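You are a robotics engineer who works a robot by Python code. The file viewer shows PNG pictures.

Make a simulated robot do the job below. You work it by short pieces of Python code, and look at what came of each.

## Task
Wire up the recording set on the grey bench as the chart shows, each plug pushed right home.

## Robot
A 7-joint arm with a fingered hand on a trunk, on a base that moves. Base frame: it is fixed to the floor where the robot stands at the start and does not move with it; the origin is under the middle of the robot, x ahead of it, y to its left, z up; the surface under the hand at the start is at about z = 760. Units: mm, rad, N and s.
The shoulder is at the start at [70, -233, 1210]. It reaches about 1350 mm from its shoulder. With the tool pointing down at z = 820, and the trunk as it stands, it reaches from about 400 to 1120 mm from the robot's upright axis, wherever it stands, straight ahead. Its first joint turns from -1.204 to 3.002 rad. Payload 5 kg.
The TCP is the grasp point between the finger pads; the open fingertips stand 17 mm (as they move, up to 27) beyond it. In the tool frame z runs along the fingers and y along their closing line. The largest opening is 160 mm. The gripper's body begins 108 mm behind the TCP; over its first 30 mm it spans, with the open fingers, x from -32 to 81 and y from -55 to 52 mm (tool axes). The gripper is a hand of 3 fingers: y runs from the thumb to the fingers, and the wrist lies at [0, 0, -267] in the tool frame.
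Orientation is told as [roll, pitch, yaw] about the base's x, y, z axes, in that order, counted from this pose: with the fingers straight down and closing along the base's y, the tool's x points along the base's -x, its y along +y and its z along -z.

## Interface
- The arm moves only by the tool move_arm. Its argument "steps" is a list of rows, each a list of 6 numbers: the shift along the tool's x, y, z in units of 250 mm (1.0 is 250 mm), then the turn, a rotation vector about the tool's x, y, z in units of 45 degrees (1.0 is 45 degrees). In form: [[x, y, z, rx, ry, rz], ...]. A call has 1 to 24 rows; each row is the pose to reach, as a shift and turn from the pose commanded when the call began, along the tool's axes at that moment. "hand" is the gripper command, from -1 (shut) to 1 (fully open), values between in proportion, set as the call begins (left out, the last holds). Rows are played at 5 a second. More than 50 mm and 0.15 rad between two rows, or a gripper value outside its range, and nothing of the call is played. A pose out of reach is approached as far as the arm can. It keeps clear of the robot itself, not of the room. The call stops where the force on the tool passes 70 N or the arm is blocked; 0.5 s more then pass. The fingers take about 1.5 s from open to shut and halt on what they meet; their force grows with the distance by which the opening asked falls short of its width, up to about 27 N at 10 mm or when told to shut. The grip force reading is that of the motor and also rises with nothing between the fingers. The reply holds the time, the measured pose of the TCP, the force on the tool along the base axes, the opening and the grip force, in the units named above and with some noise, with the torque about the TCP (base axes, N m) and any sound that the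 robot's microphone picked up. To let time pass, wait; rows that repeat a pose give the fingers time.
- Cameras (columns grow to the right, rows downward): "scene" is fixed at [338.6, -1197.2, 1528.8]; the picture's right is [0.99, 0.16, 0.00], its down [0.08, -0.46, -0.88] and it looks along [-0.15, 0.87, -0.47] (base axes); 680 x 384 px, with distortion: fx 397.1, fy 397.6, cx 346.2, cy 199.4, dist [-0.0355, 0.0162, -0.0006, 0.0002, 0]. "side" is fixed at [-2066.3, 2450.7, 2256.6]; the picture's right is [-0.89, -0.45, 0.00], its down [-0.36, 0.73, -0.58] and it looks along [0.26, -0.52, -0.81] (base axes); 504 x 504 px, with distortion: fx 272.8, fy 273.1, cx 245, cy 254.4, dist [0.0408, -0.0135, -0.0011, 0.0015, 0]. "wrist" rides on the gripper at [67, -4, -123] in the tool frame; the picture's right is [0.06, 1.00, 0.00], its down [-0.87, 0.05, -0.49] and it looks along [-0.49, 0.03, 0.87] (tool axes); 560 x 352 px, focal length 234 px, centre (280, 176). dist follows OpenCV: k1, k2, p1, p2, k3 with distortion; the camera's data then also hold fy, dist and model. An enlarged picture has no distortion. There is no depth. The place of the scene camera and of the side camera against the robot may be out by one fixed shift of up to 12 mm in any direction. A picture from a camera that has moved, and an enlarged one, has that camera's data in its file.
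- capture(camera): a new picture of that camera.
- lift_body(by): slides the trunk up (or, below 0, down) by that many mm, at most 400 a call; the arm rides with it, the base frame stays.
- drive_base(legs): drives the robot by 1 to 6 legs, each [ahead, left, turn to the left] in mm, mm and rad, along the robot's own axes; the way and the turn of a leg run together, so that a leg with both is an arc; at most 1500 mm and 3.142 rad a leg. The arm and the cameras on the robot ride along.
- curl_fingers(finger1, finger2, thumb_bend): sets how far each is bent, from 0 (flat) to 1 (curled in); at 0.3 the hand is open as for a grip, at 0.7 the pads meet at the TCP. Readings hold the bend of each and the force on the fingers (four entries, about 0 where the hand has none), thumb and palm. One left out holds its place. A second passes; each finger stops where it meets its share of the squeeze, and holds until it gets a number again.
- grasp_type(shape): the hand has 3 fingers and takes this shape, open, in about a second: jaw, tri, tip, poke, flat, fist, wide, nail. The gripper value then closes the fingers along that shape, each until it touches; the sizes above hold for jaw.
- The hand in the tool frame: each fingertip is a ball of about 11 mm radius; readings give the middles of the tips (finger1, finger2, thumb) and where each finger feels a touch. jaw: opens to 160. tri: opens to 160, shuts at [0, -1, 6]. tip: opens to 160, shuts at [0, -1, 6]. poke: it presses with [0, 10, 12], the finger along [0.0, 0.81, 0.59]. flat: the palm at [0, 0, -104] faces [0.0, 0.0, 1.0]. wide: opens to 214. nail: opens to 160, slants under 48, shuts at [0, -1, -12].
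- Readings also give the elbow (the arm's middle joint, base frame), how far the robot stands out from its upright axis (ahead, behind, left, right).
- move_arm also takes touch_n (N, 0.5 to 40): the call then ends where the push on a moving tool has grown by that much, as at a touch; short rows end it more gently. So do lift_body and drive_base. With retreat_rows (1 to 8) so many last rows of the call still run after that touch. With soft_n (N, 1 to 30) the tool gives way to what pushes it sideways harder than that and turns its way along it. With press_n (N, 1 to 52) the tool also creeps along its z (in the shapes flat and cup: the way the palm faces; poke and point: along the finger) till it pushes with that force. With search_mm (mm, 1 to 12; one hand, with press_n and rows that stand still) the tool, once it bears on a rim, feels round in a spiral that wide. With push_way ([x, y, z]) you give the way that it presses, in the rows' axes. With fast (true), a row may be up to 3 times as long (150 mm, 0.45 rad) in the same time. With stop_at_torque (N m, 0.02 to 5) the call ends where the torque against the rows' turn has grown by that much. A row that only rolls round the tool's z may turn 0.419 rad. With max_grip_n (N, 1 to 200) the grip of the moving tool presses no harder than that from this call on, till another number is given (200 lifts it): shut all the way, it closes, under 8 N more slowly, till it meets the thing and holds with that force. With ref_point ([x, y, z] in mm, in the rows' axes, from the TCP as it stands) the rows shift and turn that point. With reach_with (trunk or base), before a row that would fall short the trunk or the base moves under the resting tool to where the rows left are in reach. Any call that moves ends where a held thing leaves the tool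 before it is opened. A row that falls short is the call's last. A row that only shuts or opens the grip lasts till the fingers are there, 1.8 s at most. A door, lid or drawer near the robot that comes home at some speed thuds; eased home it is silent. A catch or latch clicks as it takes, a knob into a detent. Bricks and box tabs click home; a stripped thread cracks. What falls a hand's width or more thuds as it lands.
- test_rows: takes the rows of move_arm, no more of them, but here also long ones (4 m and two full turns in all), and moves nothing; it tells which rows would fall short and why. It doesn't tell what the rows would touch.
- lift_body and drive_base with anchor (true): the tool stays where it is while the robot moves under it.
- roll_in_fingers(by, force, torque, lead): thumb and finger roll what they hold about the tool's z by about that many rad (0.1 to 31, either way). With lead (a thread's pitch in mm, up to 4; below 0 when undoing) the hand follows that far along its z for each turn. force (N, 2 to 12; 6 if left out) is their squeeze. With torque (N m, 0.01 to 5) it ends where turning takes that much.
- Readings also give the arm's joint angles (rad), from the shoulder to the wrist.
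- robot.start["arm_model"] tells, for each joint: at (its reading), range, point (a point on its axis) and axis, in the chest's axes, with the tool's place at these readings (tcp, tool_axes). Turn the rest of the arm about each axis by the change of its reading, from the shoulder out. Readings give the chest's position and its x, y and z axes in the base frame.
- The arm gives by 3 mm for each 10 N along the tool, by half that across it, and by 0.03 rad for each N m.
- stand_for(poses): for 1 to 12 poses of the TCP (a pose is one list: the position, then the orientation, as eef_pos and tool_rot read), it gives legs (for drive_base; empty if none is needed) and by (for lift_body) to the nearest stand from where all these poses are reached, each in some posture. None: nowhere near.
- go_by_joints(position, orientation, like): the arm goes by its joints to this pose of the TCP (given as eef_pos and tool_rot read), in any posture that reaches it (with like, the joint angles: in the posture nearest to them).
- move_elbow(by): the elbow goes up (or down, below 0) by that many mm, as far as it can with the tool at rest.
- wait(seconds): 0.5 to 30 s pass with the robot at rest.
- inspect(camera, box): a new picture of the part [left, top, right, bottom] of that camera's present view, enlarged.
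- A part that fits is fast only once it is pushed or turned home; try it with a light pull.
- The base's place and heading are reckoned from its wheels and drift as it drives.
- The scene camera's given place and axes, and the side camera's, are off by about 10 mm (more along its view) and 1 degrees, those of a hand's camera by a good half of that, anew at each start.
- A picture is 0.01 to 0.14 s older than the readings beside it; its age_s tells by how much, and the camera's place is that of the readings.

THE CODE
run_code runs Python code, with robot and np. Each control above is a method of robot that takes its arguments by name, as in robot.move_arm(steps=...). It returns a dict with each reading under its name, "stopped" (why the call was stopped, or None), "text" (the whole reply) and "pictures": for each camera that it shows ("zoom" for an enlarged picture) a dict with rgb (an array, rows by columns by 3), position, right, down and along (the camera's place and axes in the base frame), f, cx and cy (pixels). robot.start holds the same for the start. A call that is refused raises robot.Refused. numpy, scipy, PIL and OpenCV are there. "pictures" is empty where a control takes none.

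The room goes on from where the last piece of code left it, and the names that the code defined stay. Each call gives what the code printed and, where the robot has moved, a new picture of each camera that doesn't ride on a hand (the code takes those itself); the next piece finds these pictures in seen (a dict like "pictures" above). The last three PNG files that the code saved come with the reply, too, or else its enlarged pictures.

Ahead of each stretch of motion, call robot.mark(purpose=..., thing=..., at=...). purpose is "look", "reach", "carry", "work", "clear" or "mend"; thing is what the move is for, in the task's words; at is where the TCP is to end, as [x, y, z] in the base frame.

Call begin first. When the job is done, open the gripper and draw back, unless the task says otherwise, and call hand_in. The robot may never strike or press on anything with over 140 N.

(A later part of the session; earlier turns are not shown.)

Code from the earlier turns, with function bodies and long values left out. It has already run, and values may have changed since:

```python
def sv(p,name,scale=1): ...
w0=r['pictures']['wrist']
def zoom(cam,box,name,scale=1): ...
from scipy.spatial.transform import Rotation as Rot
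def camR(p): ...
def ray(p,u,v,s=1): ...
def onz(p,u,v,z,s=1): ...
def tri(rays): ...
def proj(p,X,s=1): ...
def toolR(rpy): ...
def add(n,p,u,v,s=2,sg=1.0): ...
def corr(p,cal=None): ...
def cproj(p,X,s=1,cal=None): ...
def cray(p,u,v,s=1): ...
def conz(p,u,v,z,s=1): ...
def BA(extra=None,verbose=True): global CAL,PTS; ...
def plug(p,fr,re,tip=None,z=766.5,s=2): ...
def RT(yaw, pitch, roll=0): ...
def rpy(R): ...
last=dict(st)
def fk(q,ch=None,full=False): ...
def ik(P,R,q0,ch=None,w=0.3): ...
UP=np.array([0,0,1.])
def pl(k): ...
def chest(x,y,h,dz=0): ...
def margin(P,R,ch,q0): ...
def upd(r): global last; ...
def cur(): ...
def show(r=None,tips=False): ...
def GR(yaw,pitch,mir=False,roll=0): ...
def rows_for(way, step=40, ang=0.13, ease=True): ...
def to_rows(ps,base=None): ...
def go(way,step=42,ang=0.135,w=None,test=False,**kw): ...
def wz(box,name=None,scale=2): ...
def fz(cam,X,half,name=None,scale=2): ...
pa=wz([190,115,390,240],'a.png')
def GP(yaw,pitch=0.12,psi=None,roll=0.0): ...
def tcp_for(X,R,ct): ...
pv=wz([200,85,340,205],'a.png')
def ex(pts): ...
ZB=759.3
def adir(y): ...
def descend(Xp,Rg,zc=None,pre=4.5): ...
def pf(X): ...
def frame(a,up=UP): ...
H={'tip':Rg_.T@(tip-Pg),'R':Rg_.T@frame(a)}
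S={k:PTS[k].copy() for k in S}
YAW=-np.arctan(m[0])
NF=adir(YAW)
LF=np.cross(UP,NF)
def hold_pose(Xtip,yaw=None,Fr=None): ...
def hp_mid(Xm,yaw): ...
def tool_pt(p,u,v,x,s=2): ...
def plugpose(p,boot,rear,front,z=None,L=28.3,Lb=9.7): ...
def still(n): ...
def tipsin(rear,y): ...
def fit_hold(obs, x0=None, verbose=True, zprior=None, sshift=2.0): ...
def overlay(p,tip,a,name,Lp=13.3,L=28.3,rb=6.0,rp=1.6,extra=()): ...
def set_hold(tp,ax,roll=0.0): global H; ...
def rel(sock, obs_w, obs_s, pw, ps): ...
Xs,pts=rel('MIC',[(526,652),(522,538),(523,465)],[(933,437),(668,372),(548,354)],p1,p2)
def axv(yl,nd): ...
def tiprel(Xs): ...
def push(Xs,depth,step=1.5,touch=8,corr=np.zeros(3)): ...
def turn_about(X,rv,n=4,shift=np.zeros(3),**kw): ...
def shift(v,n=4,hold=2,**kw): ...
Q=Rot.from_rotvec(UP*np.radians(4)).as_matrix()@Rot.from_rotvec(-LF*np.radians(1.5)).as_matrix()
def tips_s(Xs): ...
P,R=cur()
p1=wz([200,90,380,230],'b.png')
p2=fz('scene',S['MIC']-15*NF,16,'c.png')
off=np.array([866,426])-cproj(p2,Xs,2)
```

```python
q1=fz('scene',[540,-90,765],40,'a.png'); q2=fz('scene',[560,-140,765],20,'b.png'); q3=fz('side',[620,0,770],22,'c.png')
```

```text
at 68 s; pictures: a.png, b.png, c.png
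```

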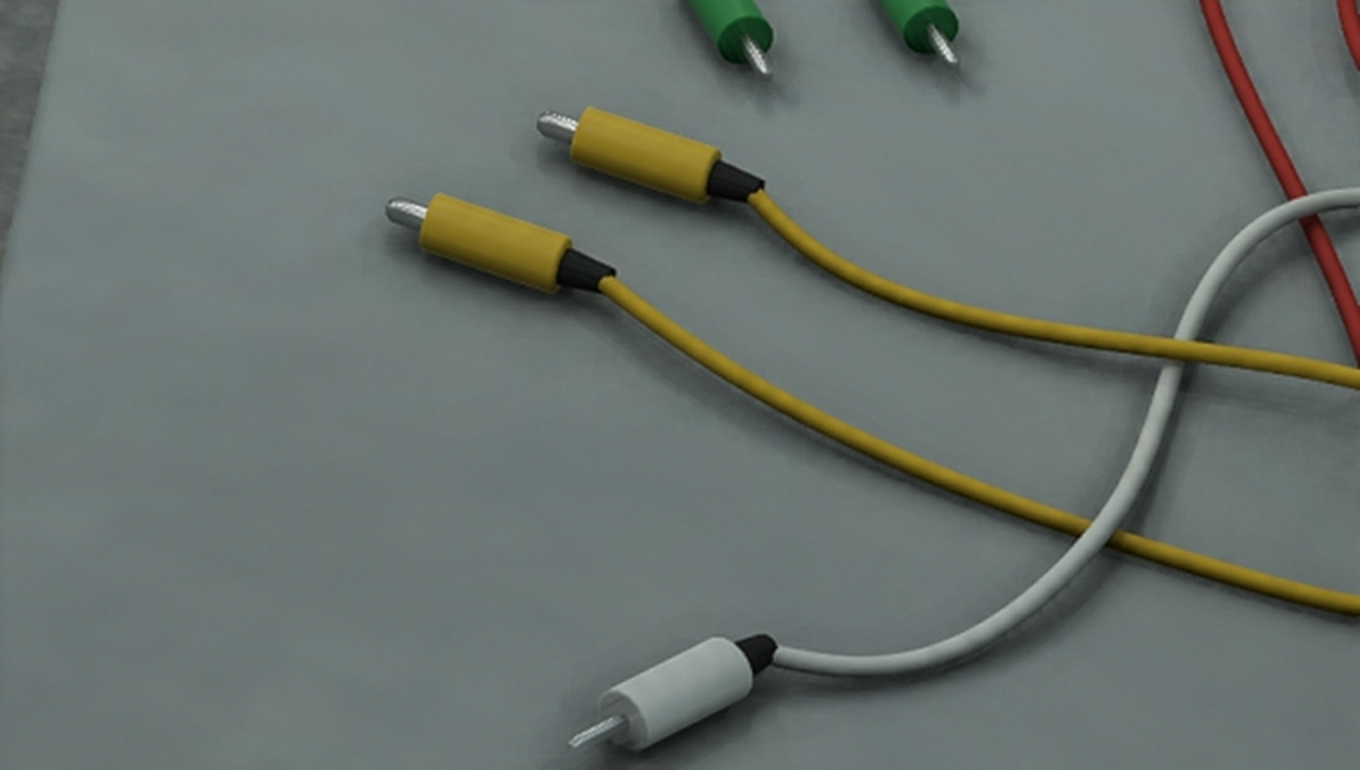

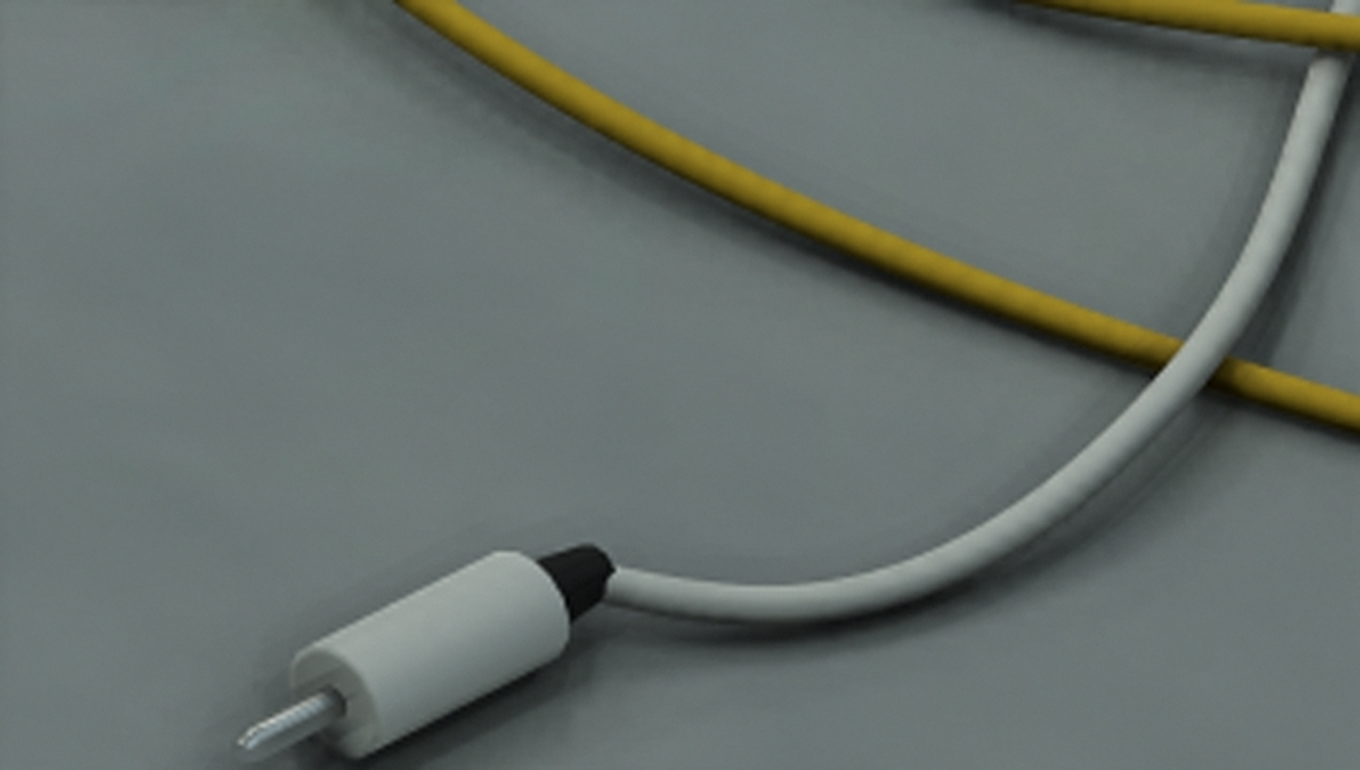

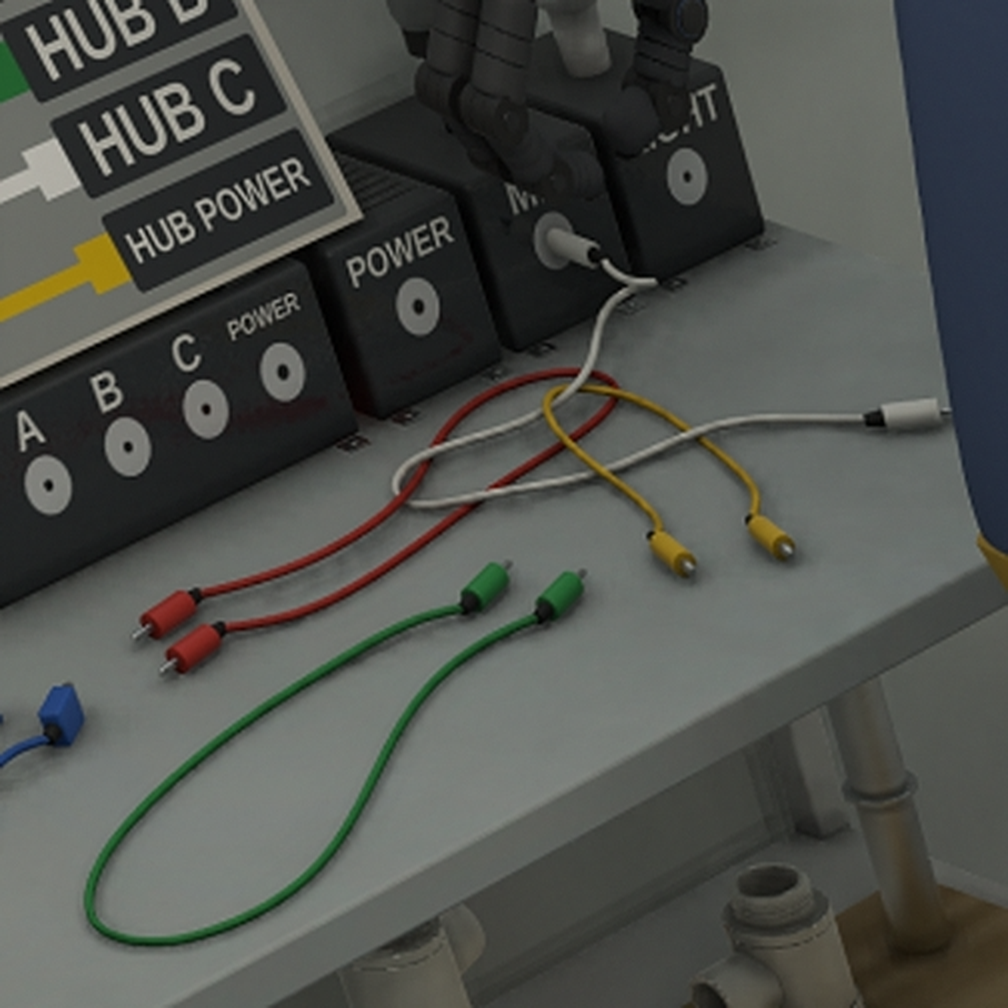

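```python
rear,y=plugpose(q2,(598,567),(535,600),(334,701)); y%=2*np.pi
def pickpose(rear,y,at=2.5,psi=0.0,roll=-0.02):
    R=GP(y,0,psi=psi,roll=roll); X=rear+at*adir(y); return np.array([X[0],X[1],ZB+0.3])+0.6*np.cross(UP,adir(y)),R
def tyaw(): return np.arctan2(-cur()[1][1,0],-cur()[1][0,0])
def turnway(T,Rg,y0,y1,h=38,via=None,zmid=None):
    # flowing path to h above T while the heading runs from y0 to y1
    P,R=cur(); E=T+[0,0,h]; n=max(1,int(np.ceil(abs(y1-y0)/1.2))); out=[]
    for i in range(1,n):
        s=i/n; X=P+(E-P)*min(1,s*1.25); X[2]=(zmid or max(P[2],E[2]+25))
        out.append((X,GP(y0+(y1-y0)*s,0,psi=0)))
    return out+[(E,Rg)]
T,Rg=pickpose(rear,y)
way=turnway(T,Rg,tyaw(),y); go(way,test=True)
robot.mark(purpose='reach',thing='white lead, second plug',at=list(T))
go(way,w=22)
p1=wz([200,100,370,230],'a.png')
```

```text
rear [ 538.72 -176.7   765.3 ] yaw -138.0 boot 9.4 body 29.0
30 every row is in reach
fingertips at the last pose, as now bent (base frame): [[564.0, -186.0, 809.0], [542.0, -206.0, 809.0], [521.0, -161.0, 811.0]]
t 74.4 pos [537.2, -177.4, 796.4] rot [-0.017, -0.006, -2.413] F [0.5, -1.2, 0.1] T [0.01, 0.01, 0.0] w 23.5 grip 0.1 stop None
   q [1.944, 0.658, -2.189, 2.33, -1.091, -0.026, -2.302] tips [[15.6, 21.5, -12.2], [-15.9, 21.4, -12.0], [-0.2, -22.5, -12.9]] ff [0.0, 0.1, 0.1, 0.1, 0.1, 0.0]
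at 74 s; pictures: scene, side, a.png
```

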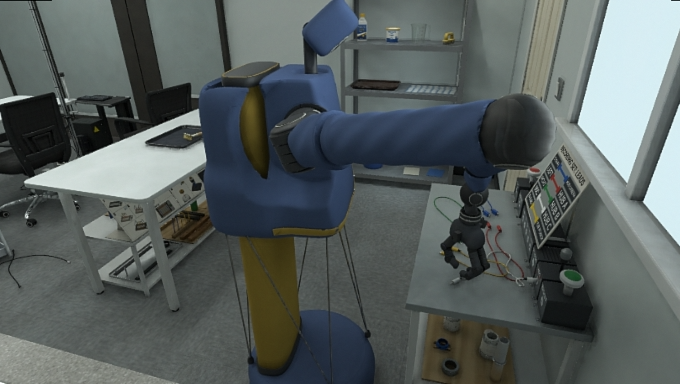

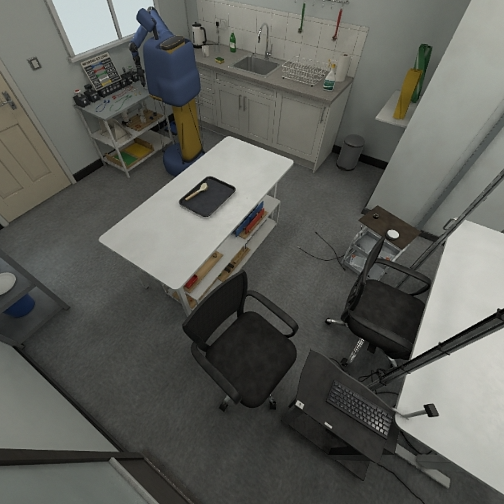

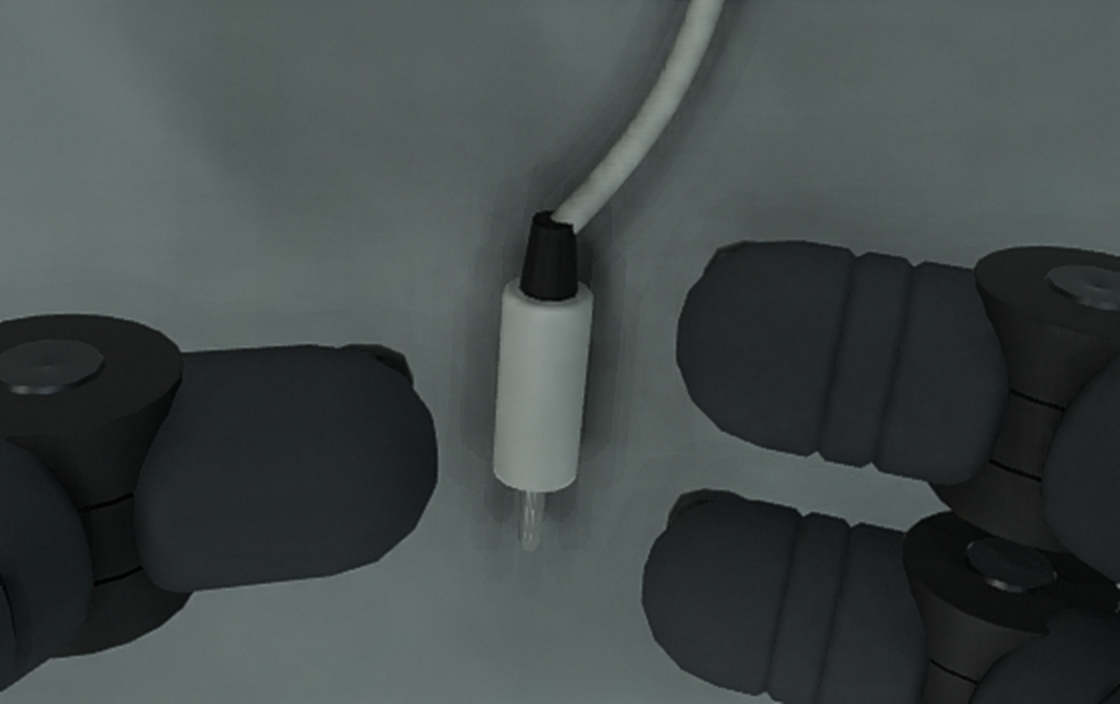

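```python
def setdown(rear,y,at=2.5,psi=0.0,roll=-0.02,n=6):
    T,Rg=pickpose(rear,y,at,psi,roll)
    go([(T+[0,0,10],Rg),(T+[0,0,2.5],Rg)],step=14)
    P,R=cur(); upd(robot.move_arm(steps=to_rows([(np.array([T[0],T[1],P[2]-1.0]),Rg)]*n),press_n=3)); show(); tipsin(rear,y)
def shut(rear,y):
    upd(robot.move_arm(steps=still(5),hand=-1,max_grip_n=5,press_n=3)); show(); tipsin(rear,y)
def lift(h=42,grip=200):
    P,R=cur()
    go([(P+[0,0,16],R)],step=8); 
    go([(P+[0,0,h],R)],step=7,hand=-1,max_grip_n=grip); print(last.get('touch'))
rear,y=plugpose(p1,(552,222),(548,296),(535,475)); y%=2*np.pi
setdown(rear,y)
p1=wz([200,110,370,240],'a.png')
shut(rear,y)
p1=wz([200,110,370,240],'b.png')
```

```text
rear [ 534.32 -179.07  765.3 ] yaw -137.6 boot 10.5 body 28.3
t 75.5 pos [532.6, -180.9, 762.7] rot [-0.019, 0.001, -2.404] F [-0.1, -0.4, 0.6] T [0.01, -0.05, 0.01] w 23.5 grip 0.0 stop None
   q [1.848, 0.682, -2.162, 2.314, -1.11, -0.101, -2.339] tips [[15.6, 21.5, -12.2], [-15.9, 21.4, -12.0], [-0.2, -22.5, -12.9]] ff [0.1, 0.0, 0.0, 0.1, 0.1, 0.1]
t 76.8 pos [534.7, -181.0, 757.9] rot [-0.019, 0.001, -2.404] F [0.4, -0.3, 3.6] T [0.0, -0.09, 0.0] w 22.8 grip 0.0 stop None
   q [1.843, 0.682, -2.164, 2.309, -1.108, -0.106, -2.344] tips [[15.6, 21.5, -12.2], [-15.9, 21.3, -11.2], [-0.2, -22.5, -12.9]] ff [2.3, 1.6, 0.0, 0.0, 0.1, 0.0]
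tips (along,left,height) [array([-14.54,  23.44,  10.4 ]), array([16.96, 23.16,  9.38]), array([  1.19, -20.57,  11.92])] touch [array([-14.35,  22.95,   0.31]), array([16.05, 23.29,  0.07]), None]
t 78.8 pos [532.9, -182.2, 759.3] rot [-0.019, 0.001, -2.404] F [-0.1, -0.6, 3.3] T [-0.01, -0.03, -0.01] w 3.7 grip 4.6 stop None
   q [1.843, 0.684, -2.162, 2.311, -1.108, -0.105, -2.342] tips [[14.9, 6.4, -11.7], [-14.5, 13.3, -11.8], [-0.2, -16.9, -13.6]] ff [2.3, 3.2, 0.0, 0.1, 5.3, 0.1]
tips (along,left,height) [array([-11.72,   8.  ,  11.59]), array([17.69, 14.85, 11.53]), array([  3.34, -15.28,  13.92])] touch [array([-10.34,   4.58,   5.05]), array([19.57,  8.09,  8.26]), array([ 2.65, -7.26,  9.57])]
at 79 s; pictures: scene, side, a.png, b.png
```

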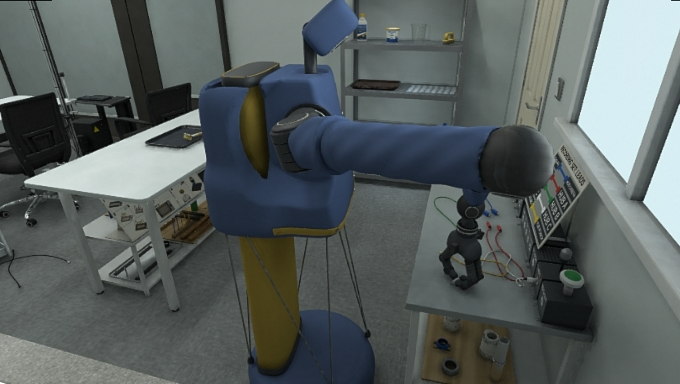

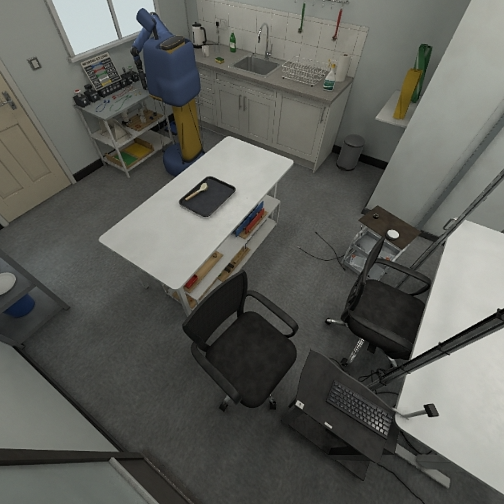

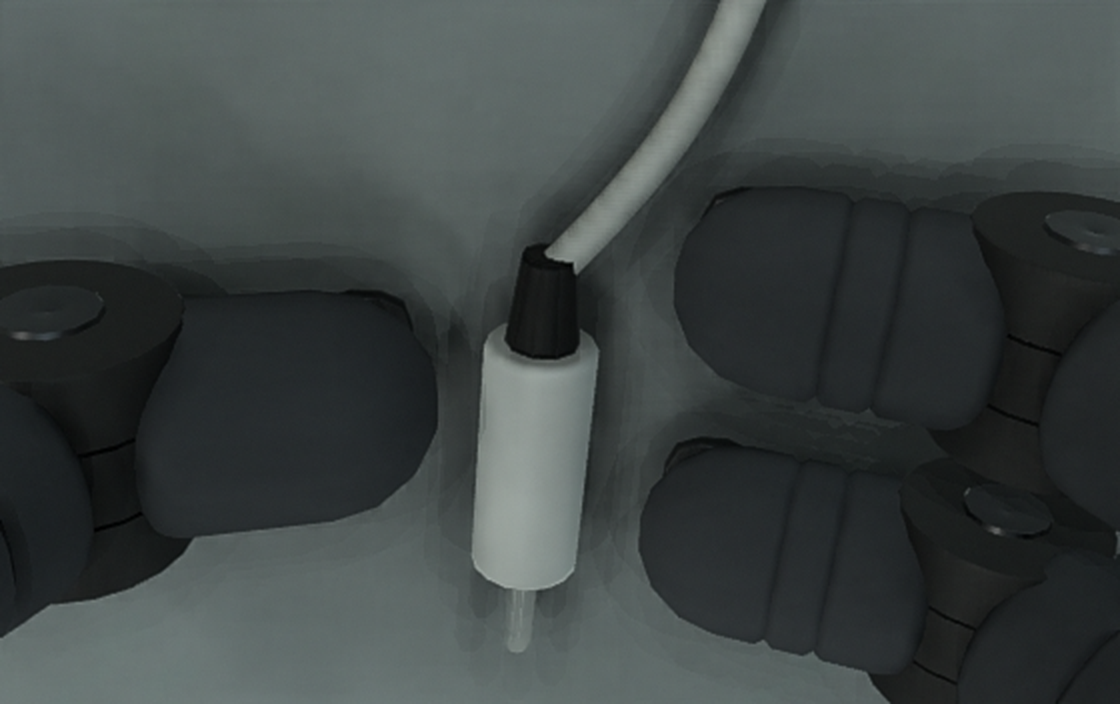

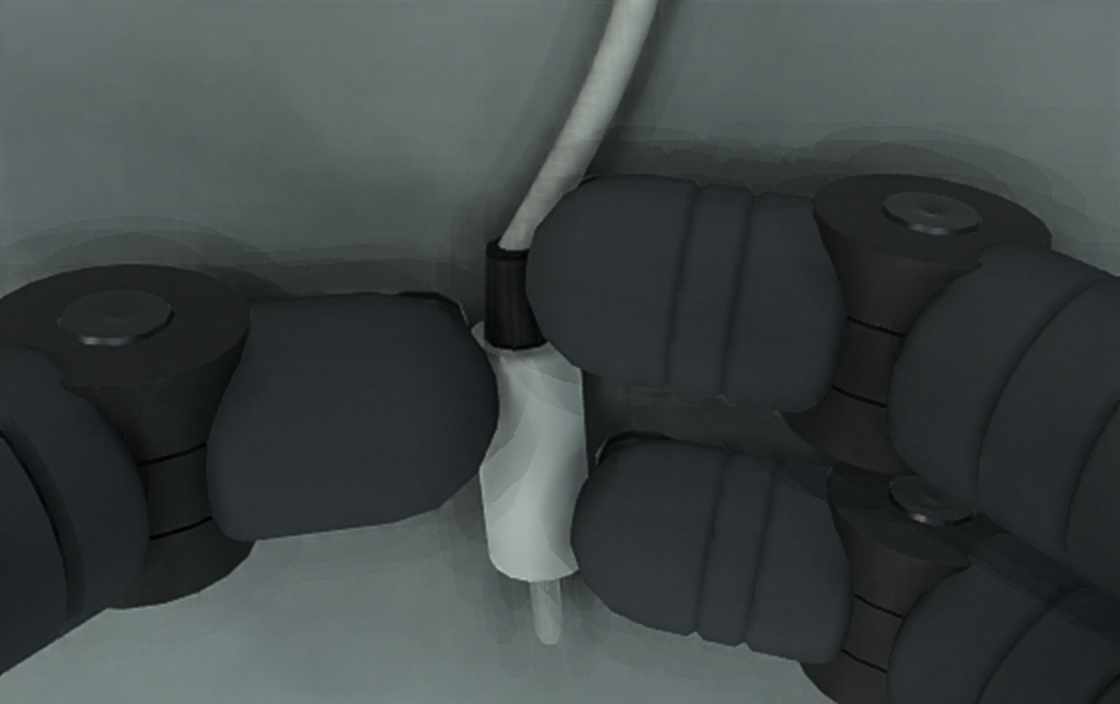

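```python
def inhand(p,pts,z=-5.8):
    out=[]
    for uv in pts:
        o,d=cray(p,*uv,2); o=p['Rt'].T@(o-p['Pt']); d=p['Rt'].T@d; out.append(o+d*(z-o[2])/d[2])
    print(out); return out
print(p1['Rt'].T@(p1['position']-p1['Pt']), p1['Rt'].T@camR(p1))
inhand(p1,[(514,253),(527,340),(541,556),(547,634)])
for p in (w0,pa,pv,p1): print(p['Rt'].T@(p['position']-p['Pt']), (p['Rt'].T@camR(p))[:,2]*100)
```

```text
[  67.01   -3.96 -122.08] [[ 0.06 -0.87 -0.49]
 [ 1.    0.05  0.03]
 [ 0.   -0.49  0.87]]
[array([13.69, -4.54, -5.8 ]), array([ 3.77, -2.6 , -5.8 ]), array([-24.65,   0.81,  -5.8 ]), array([-36.43,   2.34,  -5.8 ])]
[  67.86   -4.59 -121.59] [-49.27   3.25  86.97]
[  66.91   -4.96 -121.51] [-49.04   3.21  87.09]
[  68.3    -2.33 -123.08] [-49.02   3.02  87.11]
[  67.01   -3.96 -122.08] [-49.1    2.96  87.06]
at 79 s; pictures: none, as the robot has not moved
```

```python
for i in range(6):
    r=robot.capture(camera='wrist'); print(r.get('eef_pos'),r['pictures']['wrist']['position'],r['pictures']['wrist']['along']*1000,r.get('t'))
print(r.keys()); print(last['eef_pos'],last['joint angles'],fk(np.array(last['joint angles']))[0])
```

```text
None [ 581.3 -136.   881.5] [-354.  -339.3 -871.5] None
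None [ 581.3 -136.   881.5] [-354.  -339.3 -871.5] None
None [ 581.3 -136.   881.5] [-354.  -339.3 -871.5] None
None [ 581.3 -136.   881.5] [-354.  -339.3 -871.5] None
None [ 581.3 -136.   881.5] [-354.  -339.3 -871.5] None
None [ 581.3 -136.   881.5] [-354.  -339.3 -871.5] None
dict_keys(['stopped', 'text', 'taken', 'pictures'])
[532.9, -182.2, 759.3] [1.843, 0.684, -2.162, 2.311, -1.108, -0.105, -2.342] [ 529.61 -180.    763.88]
at 79 s; pictures: none, as the robot has not moved
```

```python
C0=np.array([67.3,-4.0,-122.5]); 
Ms=[p['Rt'].T@camR(p) for p in (w0,pa,pv,p1)]; MC=Rot.from_matrix(Ms).mean().as_matrix()
LOG=[]
def upd(r):
    global last
    last=dict(r); p=robot.capture(camera='wrist')['pictures']['wrist']
    R=Rot.from_matrix(camR(p)).as_matrix()@MC.T; P=np.array(p['position'])-R@C0
    last['P'],last['R']=P,R; LOG.append((R.T@(np.array(r['eef_pos'])-P),Rot.from_matrix(R.T@toolR(r['tool_rot'])).as_rotvec())); return r
def cur(): return last['P'].copy(),last['R'].copy()
upd(last)
robot.mark(purpose='carry',thing='white plug to hub C',at=list(S['C']-60*NF))
lift(44,grip=24)
p1=wz([200,110,370,240],'a.png'); p2=fz('scene',cur()[0],24,'b.png')
print(np.array([l_[0] for l_ in LOG]))
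```

```text
t 79.8 pos [534.1, -181.7, 775.0] rot [-0.021, 0.001, -2.404] F [-0.2, -0.3, 0.1] T [0.0, 0.02, -0.03] w 3.4 grip 5.1 stop None
   q [1.864, 0.691, -2.149, 2.321, -1.122, -0.08, -2.335] tips [[14.7, 8.6, -11.0], [-14.8, 13.4, -11.1], [-0.2, -15.9, -13.0]] ff [1.4, 2.2, 0.1, 0.0, 5.3, 0.0]
t 81.2 pos [534.3, -182.1, 801.8] rot [-0.021, 0.0, -2.404] F [0.0, -0.1, 0.0] T [-0.04, -0.01, -0.01] w 0.5 grip 24.5 stop None
   q [1.908, 0.698, -2.135, 2.34, -1.138, -0.035, -2.321] tips [[15.2, 7.2, -11.0], [-15.5, 11.8, -12.5], [-0.2, -15.1, -13.3]] ff [5.8, 8.8, 0.0, 0.1, 20.8, 0.1]
[[14.3, 0.1, -7.0], [-16.4, 5.2, -7.6], [1.5, -7.5, -8.1]]
[[ 0.29  0.18 -0.43]
 [ 0.8   0.56 -1.31]
 [ 2.15  0.83  1.32]]
at 81 s; pictures: scene, side, a.png, b.png
```

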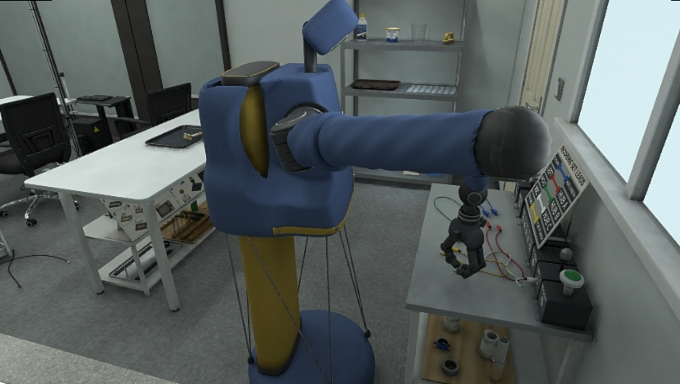

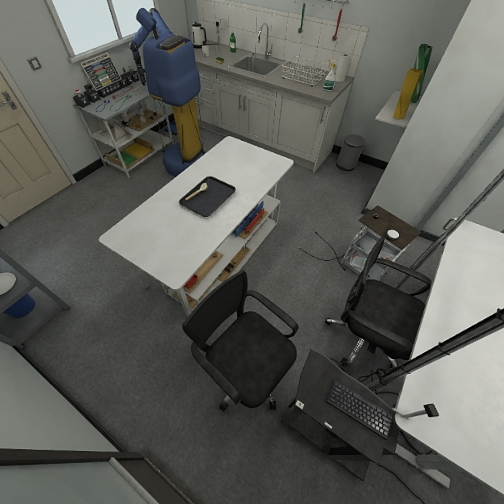

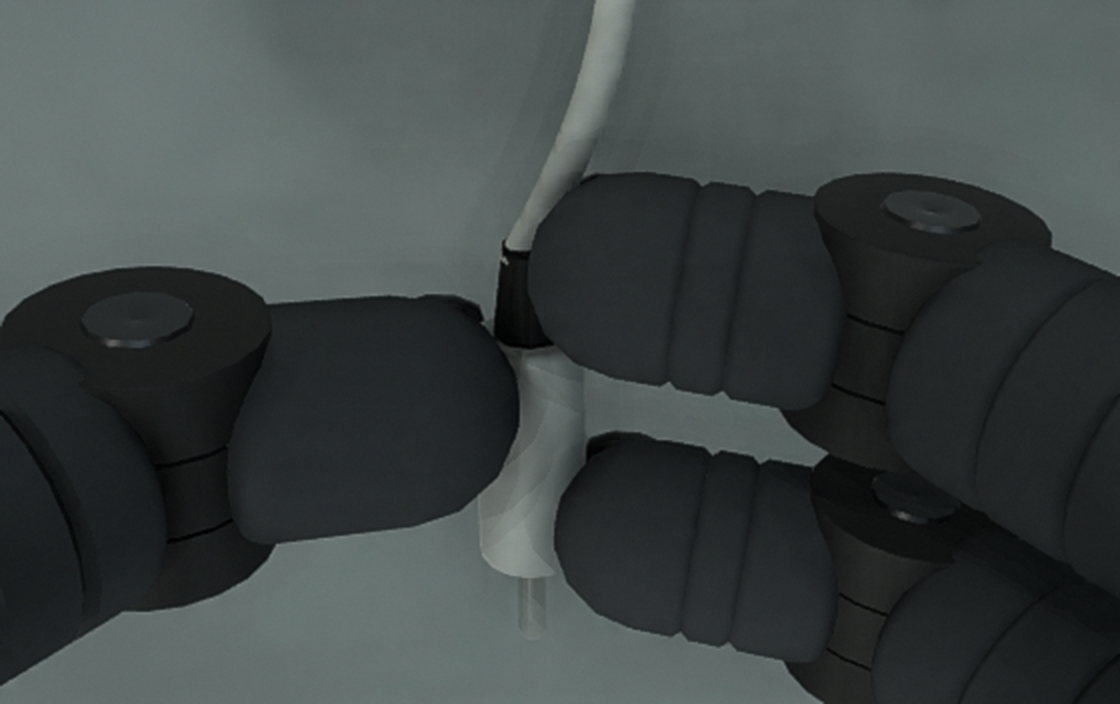

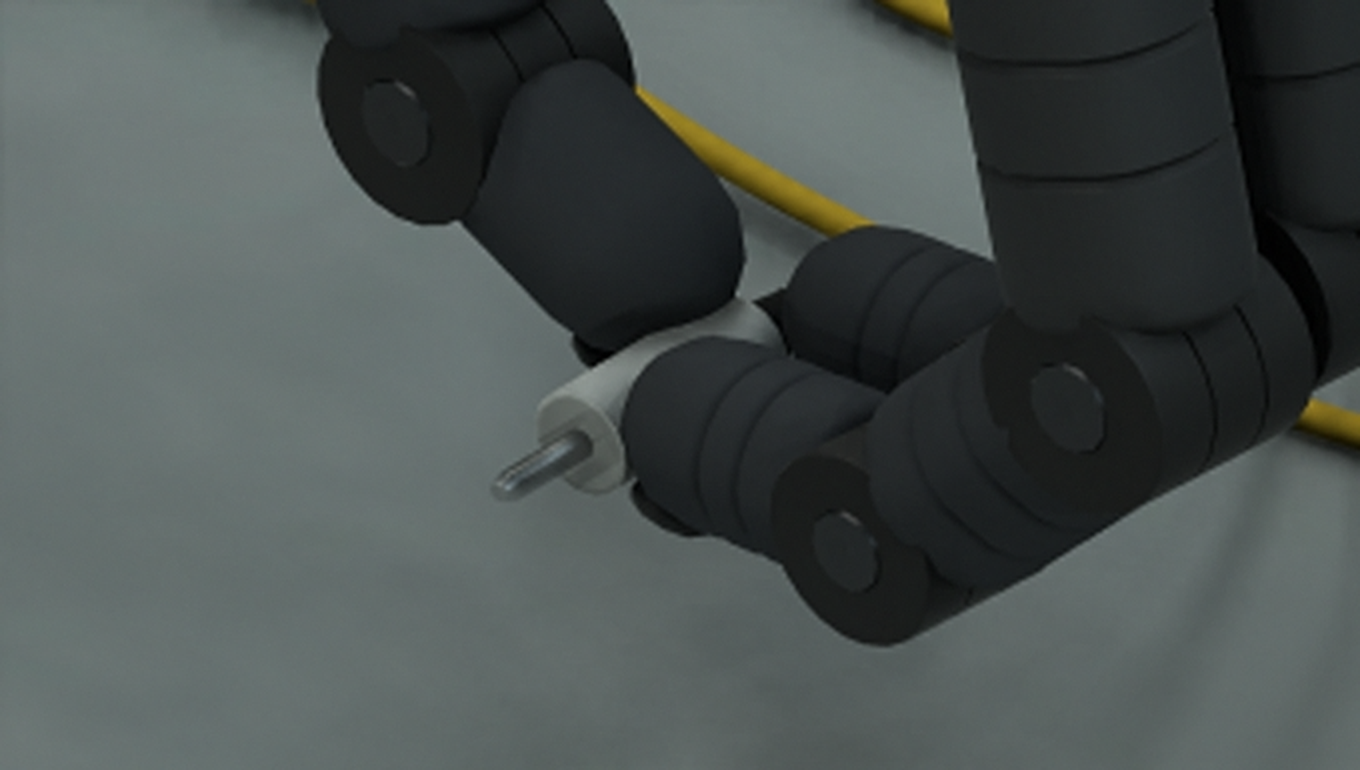

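```python
tp,ax=fit_hold([(p1,532,628,1.5),(p1,531,551,13.3),(p1,529,338,41.6),(p2,507,486,1.5),(p2,581,443,13.3)],zprior=(38,-5.8,0.7))
set_hold(tp,ax)
def carryway(sock,d=20,zmid=826,bow=0):
    P,R=cur(); a_=R@H['R'][:,0]; y0=np.arctan2(a_[1],a_[0]); 
    if y0<-1.6: y0+=2*np.pi
    M0=P+R@H['tip']-32*a_; M1=S[sock]-(d+32)*NF; Mb=M1-22*NF+[0,0,8]
    n=max(2,int(np.ceil(abs(y0-YAW)/1.0)),int(np.linalg.norm(M1-M0)/120)); way=[]
    for i in range(1,n):
        s=i/n; X=M0+(Mb-M0)*s-bow*np.sin(np.pi*s)*NF; X[2]=zmid
        way.append(hp_mid(X,y0+(YAW-y0)*min(1,s*1.03)))
    return way+[hp_mid(Mb,YAW+0.04*np.sign(y0-YAW)),hold_pose(S[sock]-d*NF)]
def look(sock):
    global p1,p2
    p1=wz([215,150,345,255],'a.png'); p2=fz('scene',S[sock]-20*NF,18,'b.png')
way=carryway('C'); go(way,test=True)
go(way); print(last.get('touch')); look('C'); fz('scene',[620,-50,765],70,'c.png');
```

```text
tip [-37.31   0.75  -5.69] yaw(left) 4.1  nose-down 0.4 scene shift [2.86 0.48] res [-0.04  0.03  0.09 -0.09  0.13 -0.09  0.42  0.01 -0.63 -0.04  1.43  0.24 -0.19]
31 every row is in reach
fingertips at the last pose, as now bent (base frame): [[718.0, 51.0, 807.0], [748.0, 50.0, 808.0], [728.0, 27.0, 809.0]]
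t 88.2 pos [729.9, 38.8, 795.7] rot [0.001, -0.011, -0.199] F [-0.6, 1.0, -0.7] T [-0.01, -0.02, -0.03] w 0.3 grip 24.1 stop None
   q [1.756, 0.269, -1.936, 1.745, -1.232, 0.105, 1.663] tips [[15.2, 7.2, -11.0], [-15.5, 11.8, -12.5], [-0.2, -15.1, -13.3]] ff [6.4, 8.9, 0.1, 0.1, 22.9, 0.0]
[[13.9, 0.4, -7.0], [-16.0, 4.3, -6.8], [2.0, -7.1, -7.5]]
at 89 s; pictures: scene, side, a.png, b.png, c.png
```

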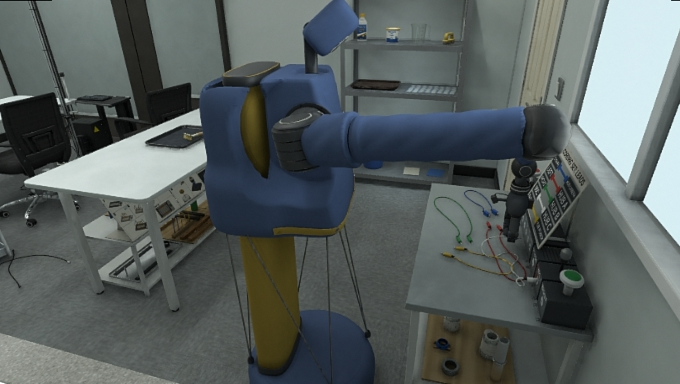

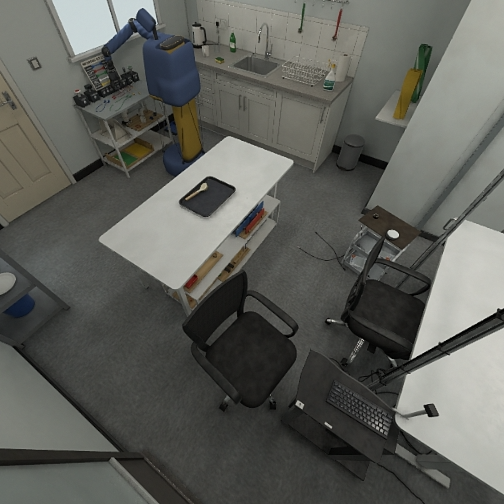

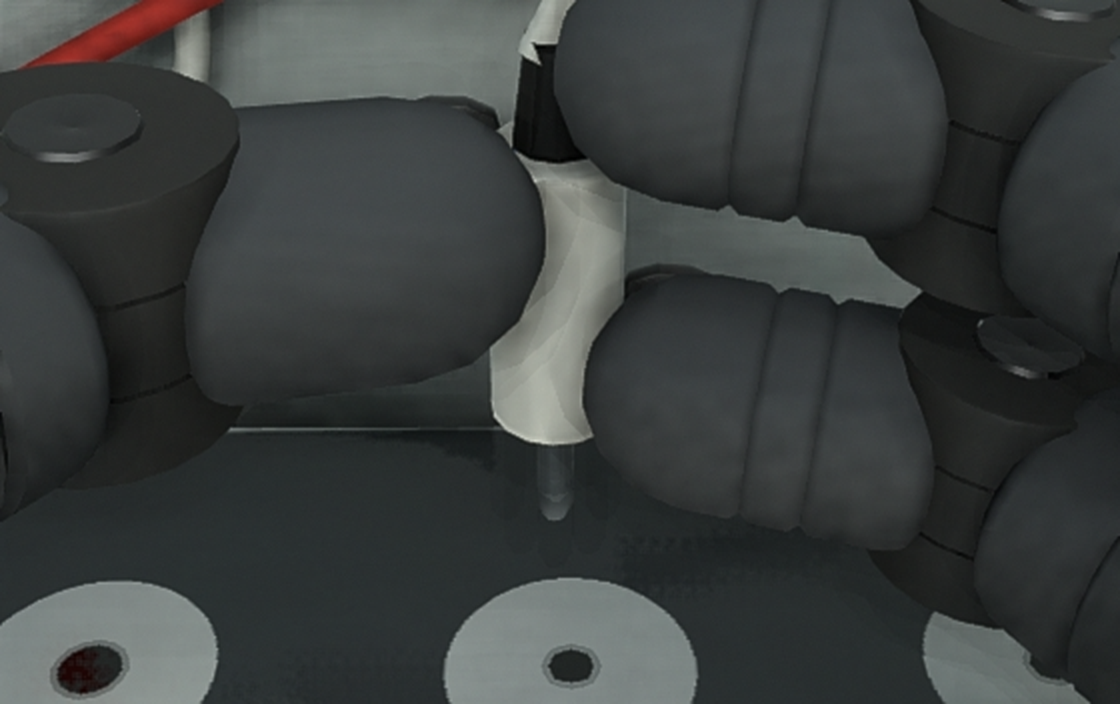

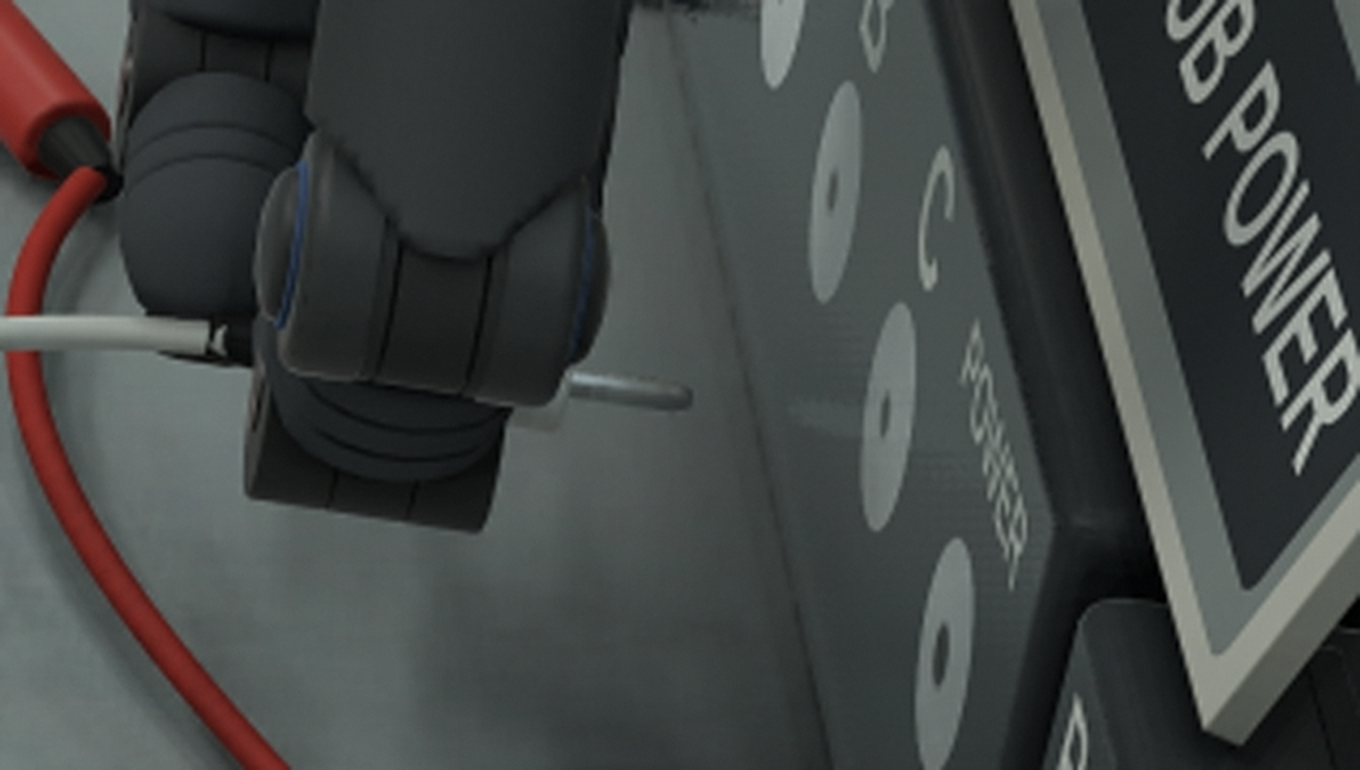

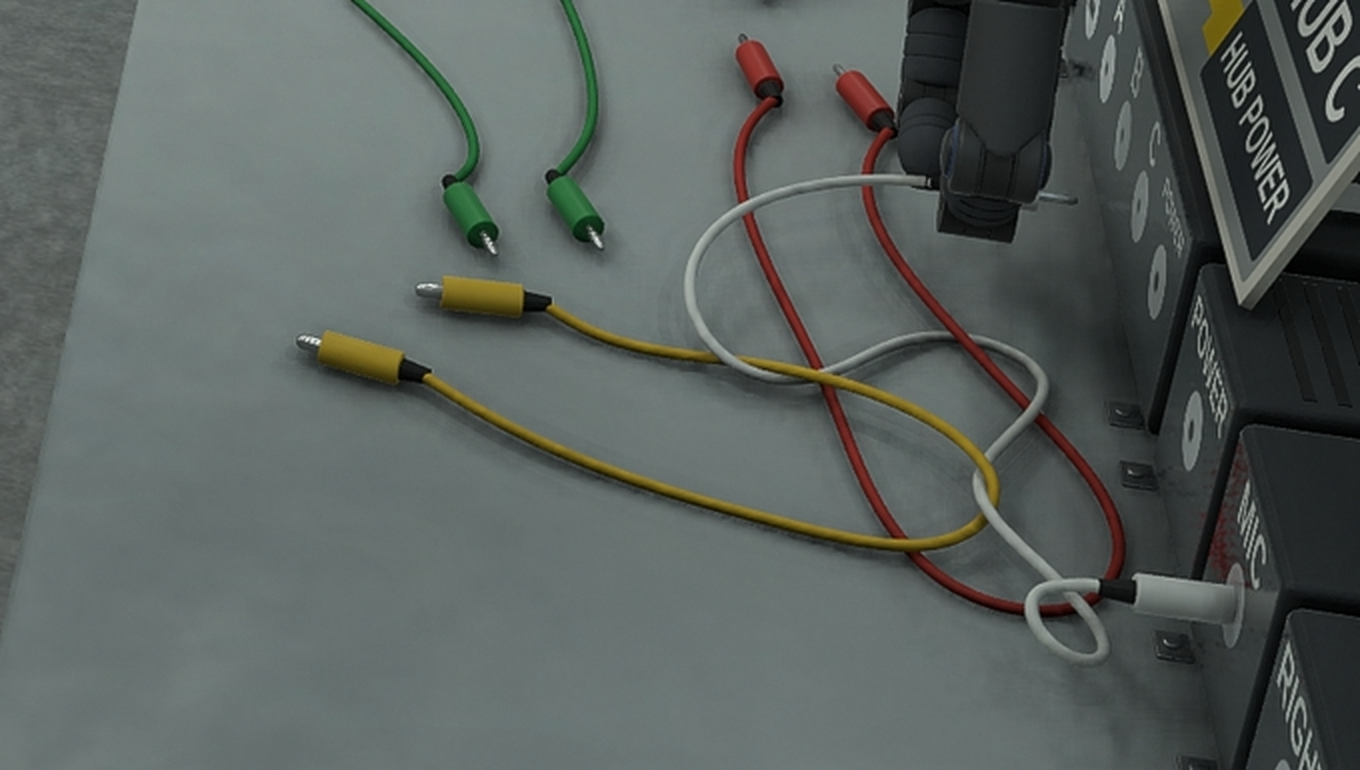

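```python
def align(sock,ws,ss,wt,st_,s=1.5,ax=None):
    global Xs
    Xs,pts=rel(sock,[ws,wt],[ss,st_],p1,p2); P,R=cur()
    ax=H['R'][:,0] if ax is None else ax
    new=R.T@(pts[0]-P)+s*ax; print('tip in hand',H['tip'],'->',new); set_hold(new,ax,H.get('roll',0))
rel('C',[(571,665),(555,505),(556,412),(560,52)],[(885,416),(680,397),(566,383),(210,337)],p1,p2)
align('C',(571,665),(885,416),(555,505),(680,397))
def insert(depth=14,touch=12,step=1.5):
    go([hold_pose(Xs-10*NF),hold_pose(Xs-4*NF)],step=6); v=tiprel(Xs)
    push(Xs,depth,step=step,touch=touch,corr=-v[1]*LF-v[2]*UP); tips_s(Xs)
robot.mark(purpose='work',thing='white plug into hub C',at=list(hold_pose(Xs+13.3*NF)[0]))
insert(depth=14,touch=14)
look('C')
```

```text
socket [786.8   31.95 801.65] off map [-0.16  0.85 -0.39] [0.1 0.1]
  rel [-21.73  -1.55  -0.29] [0.06 0.06]
  rel [-33.55  -1.45  -0.35] [0.21 0.21]
  rel [-71.13  -0.95  -0.86] [0.5 0.5]
socket [786.8   31.95 801.65] off map [-0.16  0.85 -0.39] [0.1 0.1]
  rel [-21.73  -1.55  -0.29] [0.06 0.06]
tip in hand [-37.31   0.75  -5.69] -> [-37.08   0.97  -5.85]
t 89.5 pos [745.6, 39.4, 796.2] rot [0.001, -0.006, -0.195] F [-0.8, -0.5, -0.7] T [0.02, -0.01, 0.0] w 0.3 grip 24.2 stop None
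   q [1.752, 0.262, -1.936, 1.702, -1.236, 0.124, 1.625] tips [[15.2, 7.2, -11.0], [-15.5, 11.8, -12.5], [-0.2, -15.1, -13.3]] ff [6.7, 8.9, 0.0, 0.1, 23.0, 0.0]
tip rel [-3.94  0.93  0.34] axis left/up deg [ 0.24 -0.15] F [-0.73 -0.6  -0.7 ]
t 92.8 pos [757.9, 37.4, 795.9] rot [0.003, -0.018, -0.183] F [-1.6, 2.5, 0.7] T [-0.04, -0.18, 0.25] w 0.0 grip 24.0 stop stopped in row 12: the force on the tool changed by as much as was asked; the commanded pose now lies on the row's line, as far along as the tool got
   q [1.751, 0.262, -1.939, 1.679, -1.232, 0.117, 1.593] tips [[15.2, 7.2, -11.0], [-15.5, 11.8, -12.5], [-0.2, -15.1, -13.3]] ff [5.7, 15.2, 0.0, 0.0, 24.9, 0.1]
tip rel [ 8.98 -0.74  1.11] axis left/up deg [0.86 0.6 ] F [-1.91  2.27  0.7 ]
[[13.8, 0.3, -7.4], [-17.2, 4.2, -7.4], [2.2, -6.9, -6.8]] []
tips [array([-42.96,   8.4 ,   5.39]), array([-12.08,  11.27,   7.42]), array([-28.87, -14.73,   7.91])] touch [array([-41.88,   1.43,   1.8 ]), array([-10.72,   3.6 ,   2.33]), array([-30.69,  -6.4 ,   1.38])] F [-1.91  2.27  0.7 ]
at 93 s; pictures: scene, side, a.png, b.png
```

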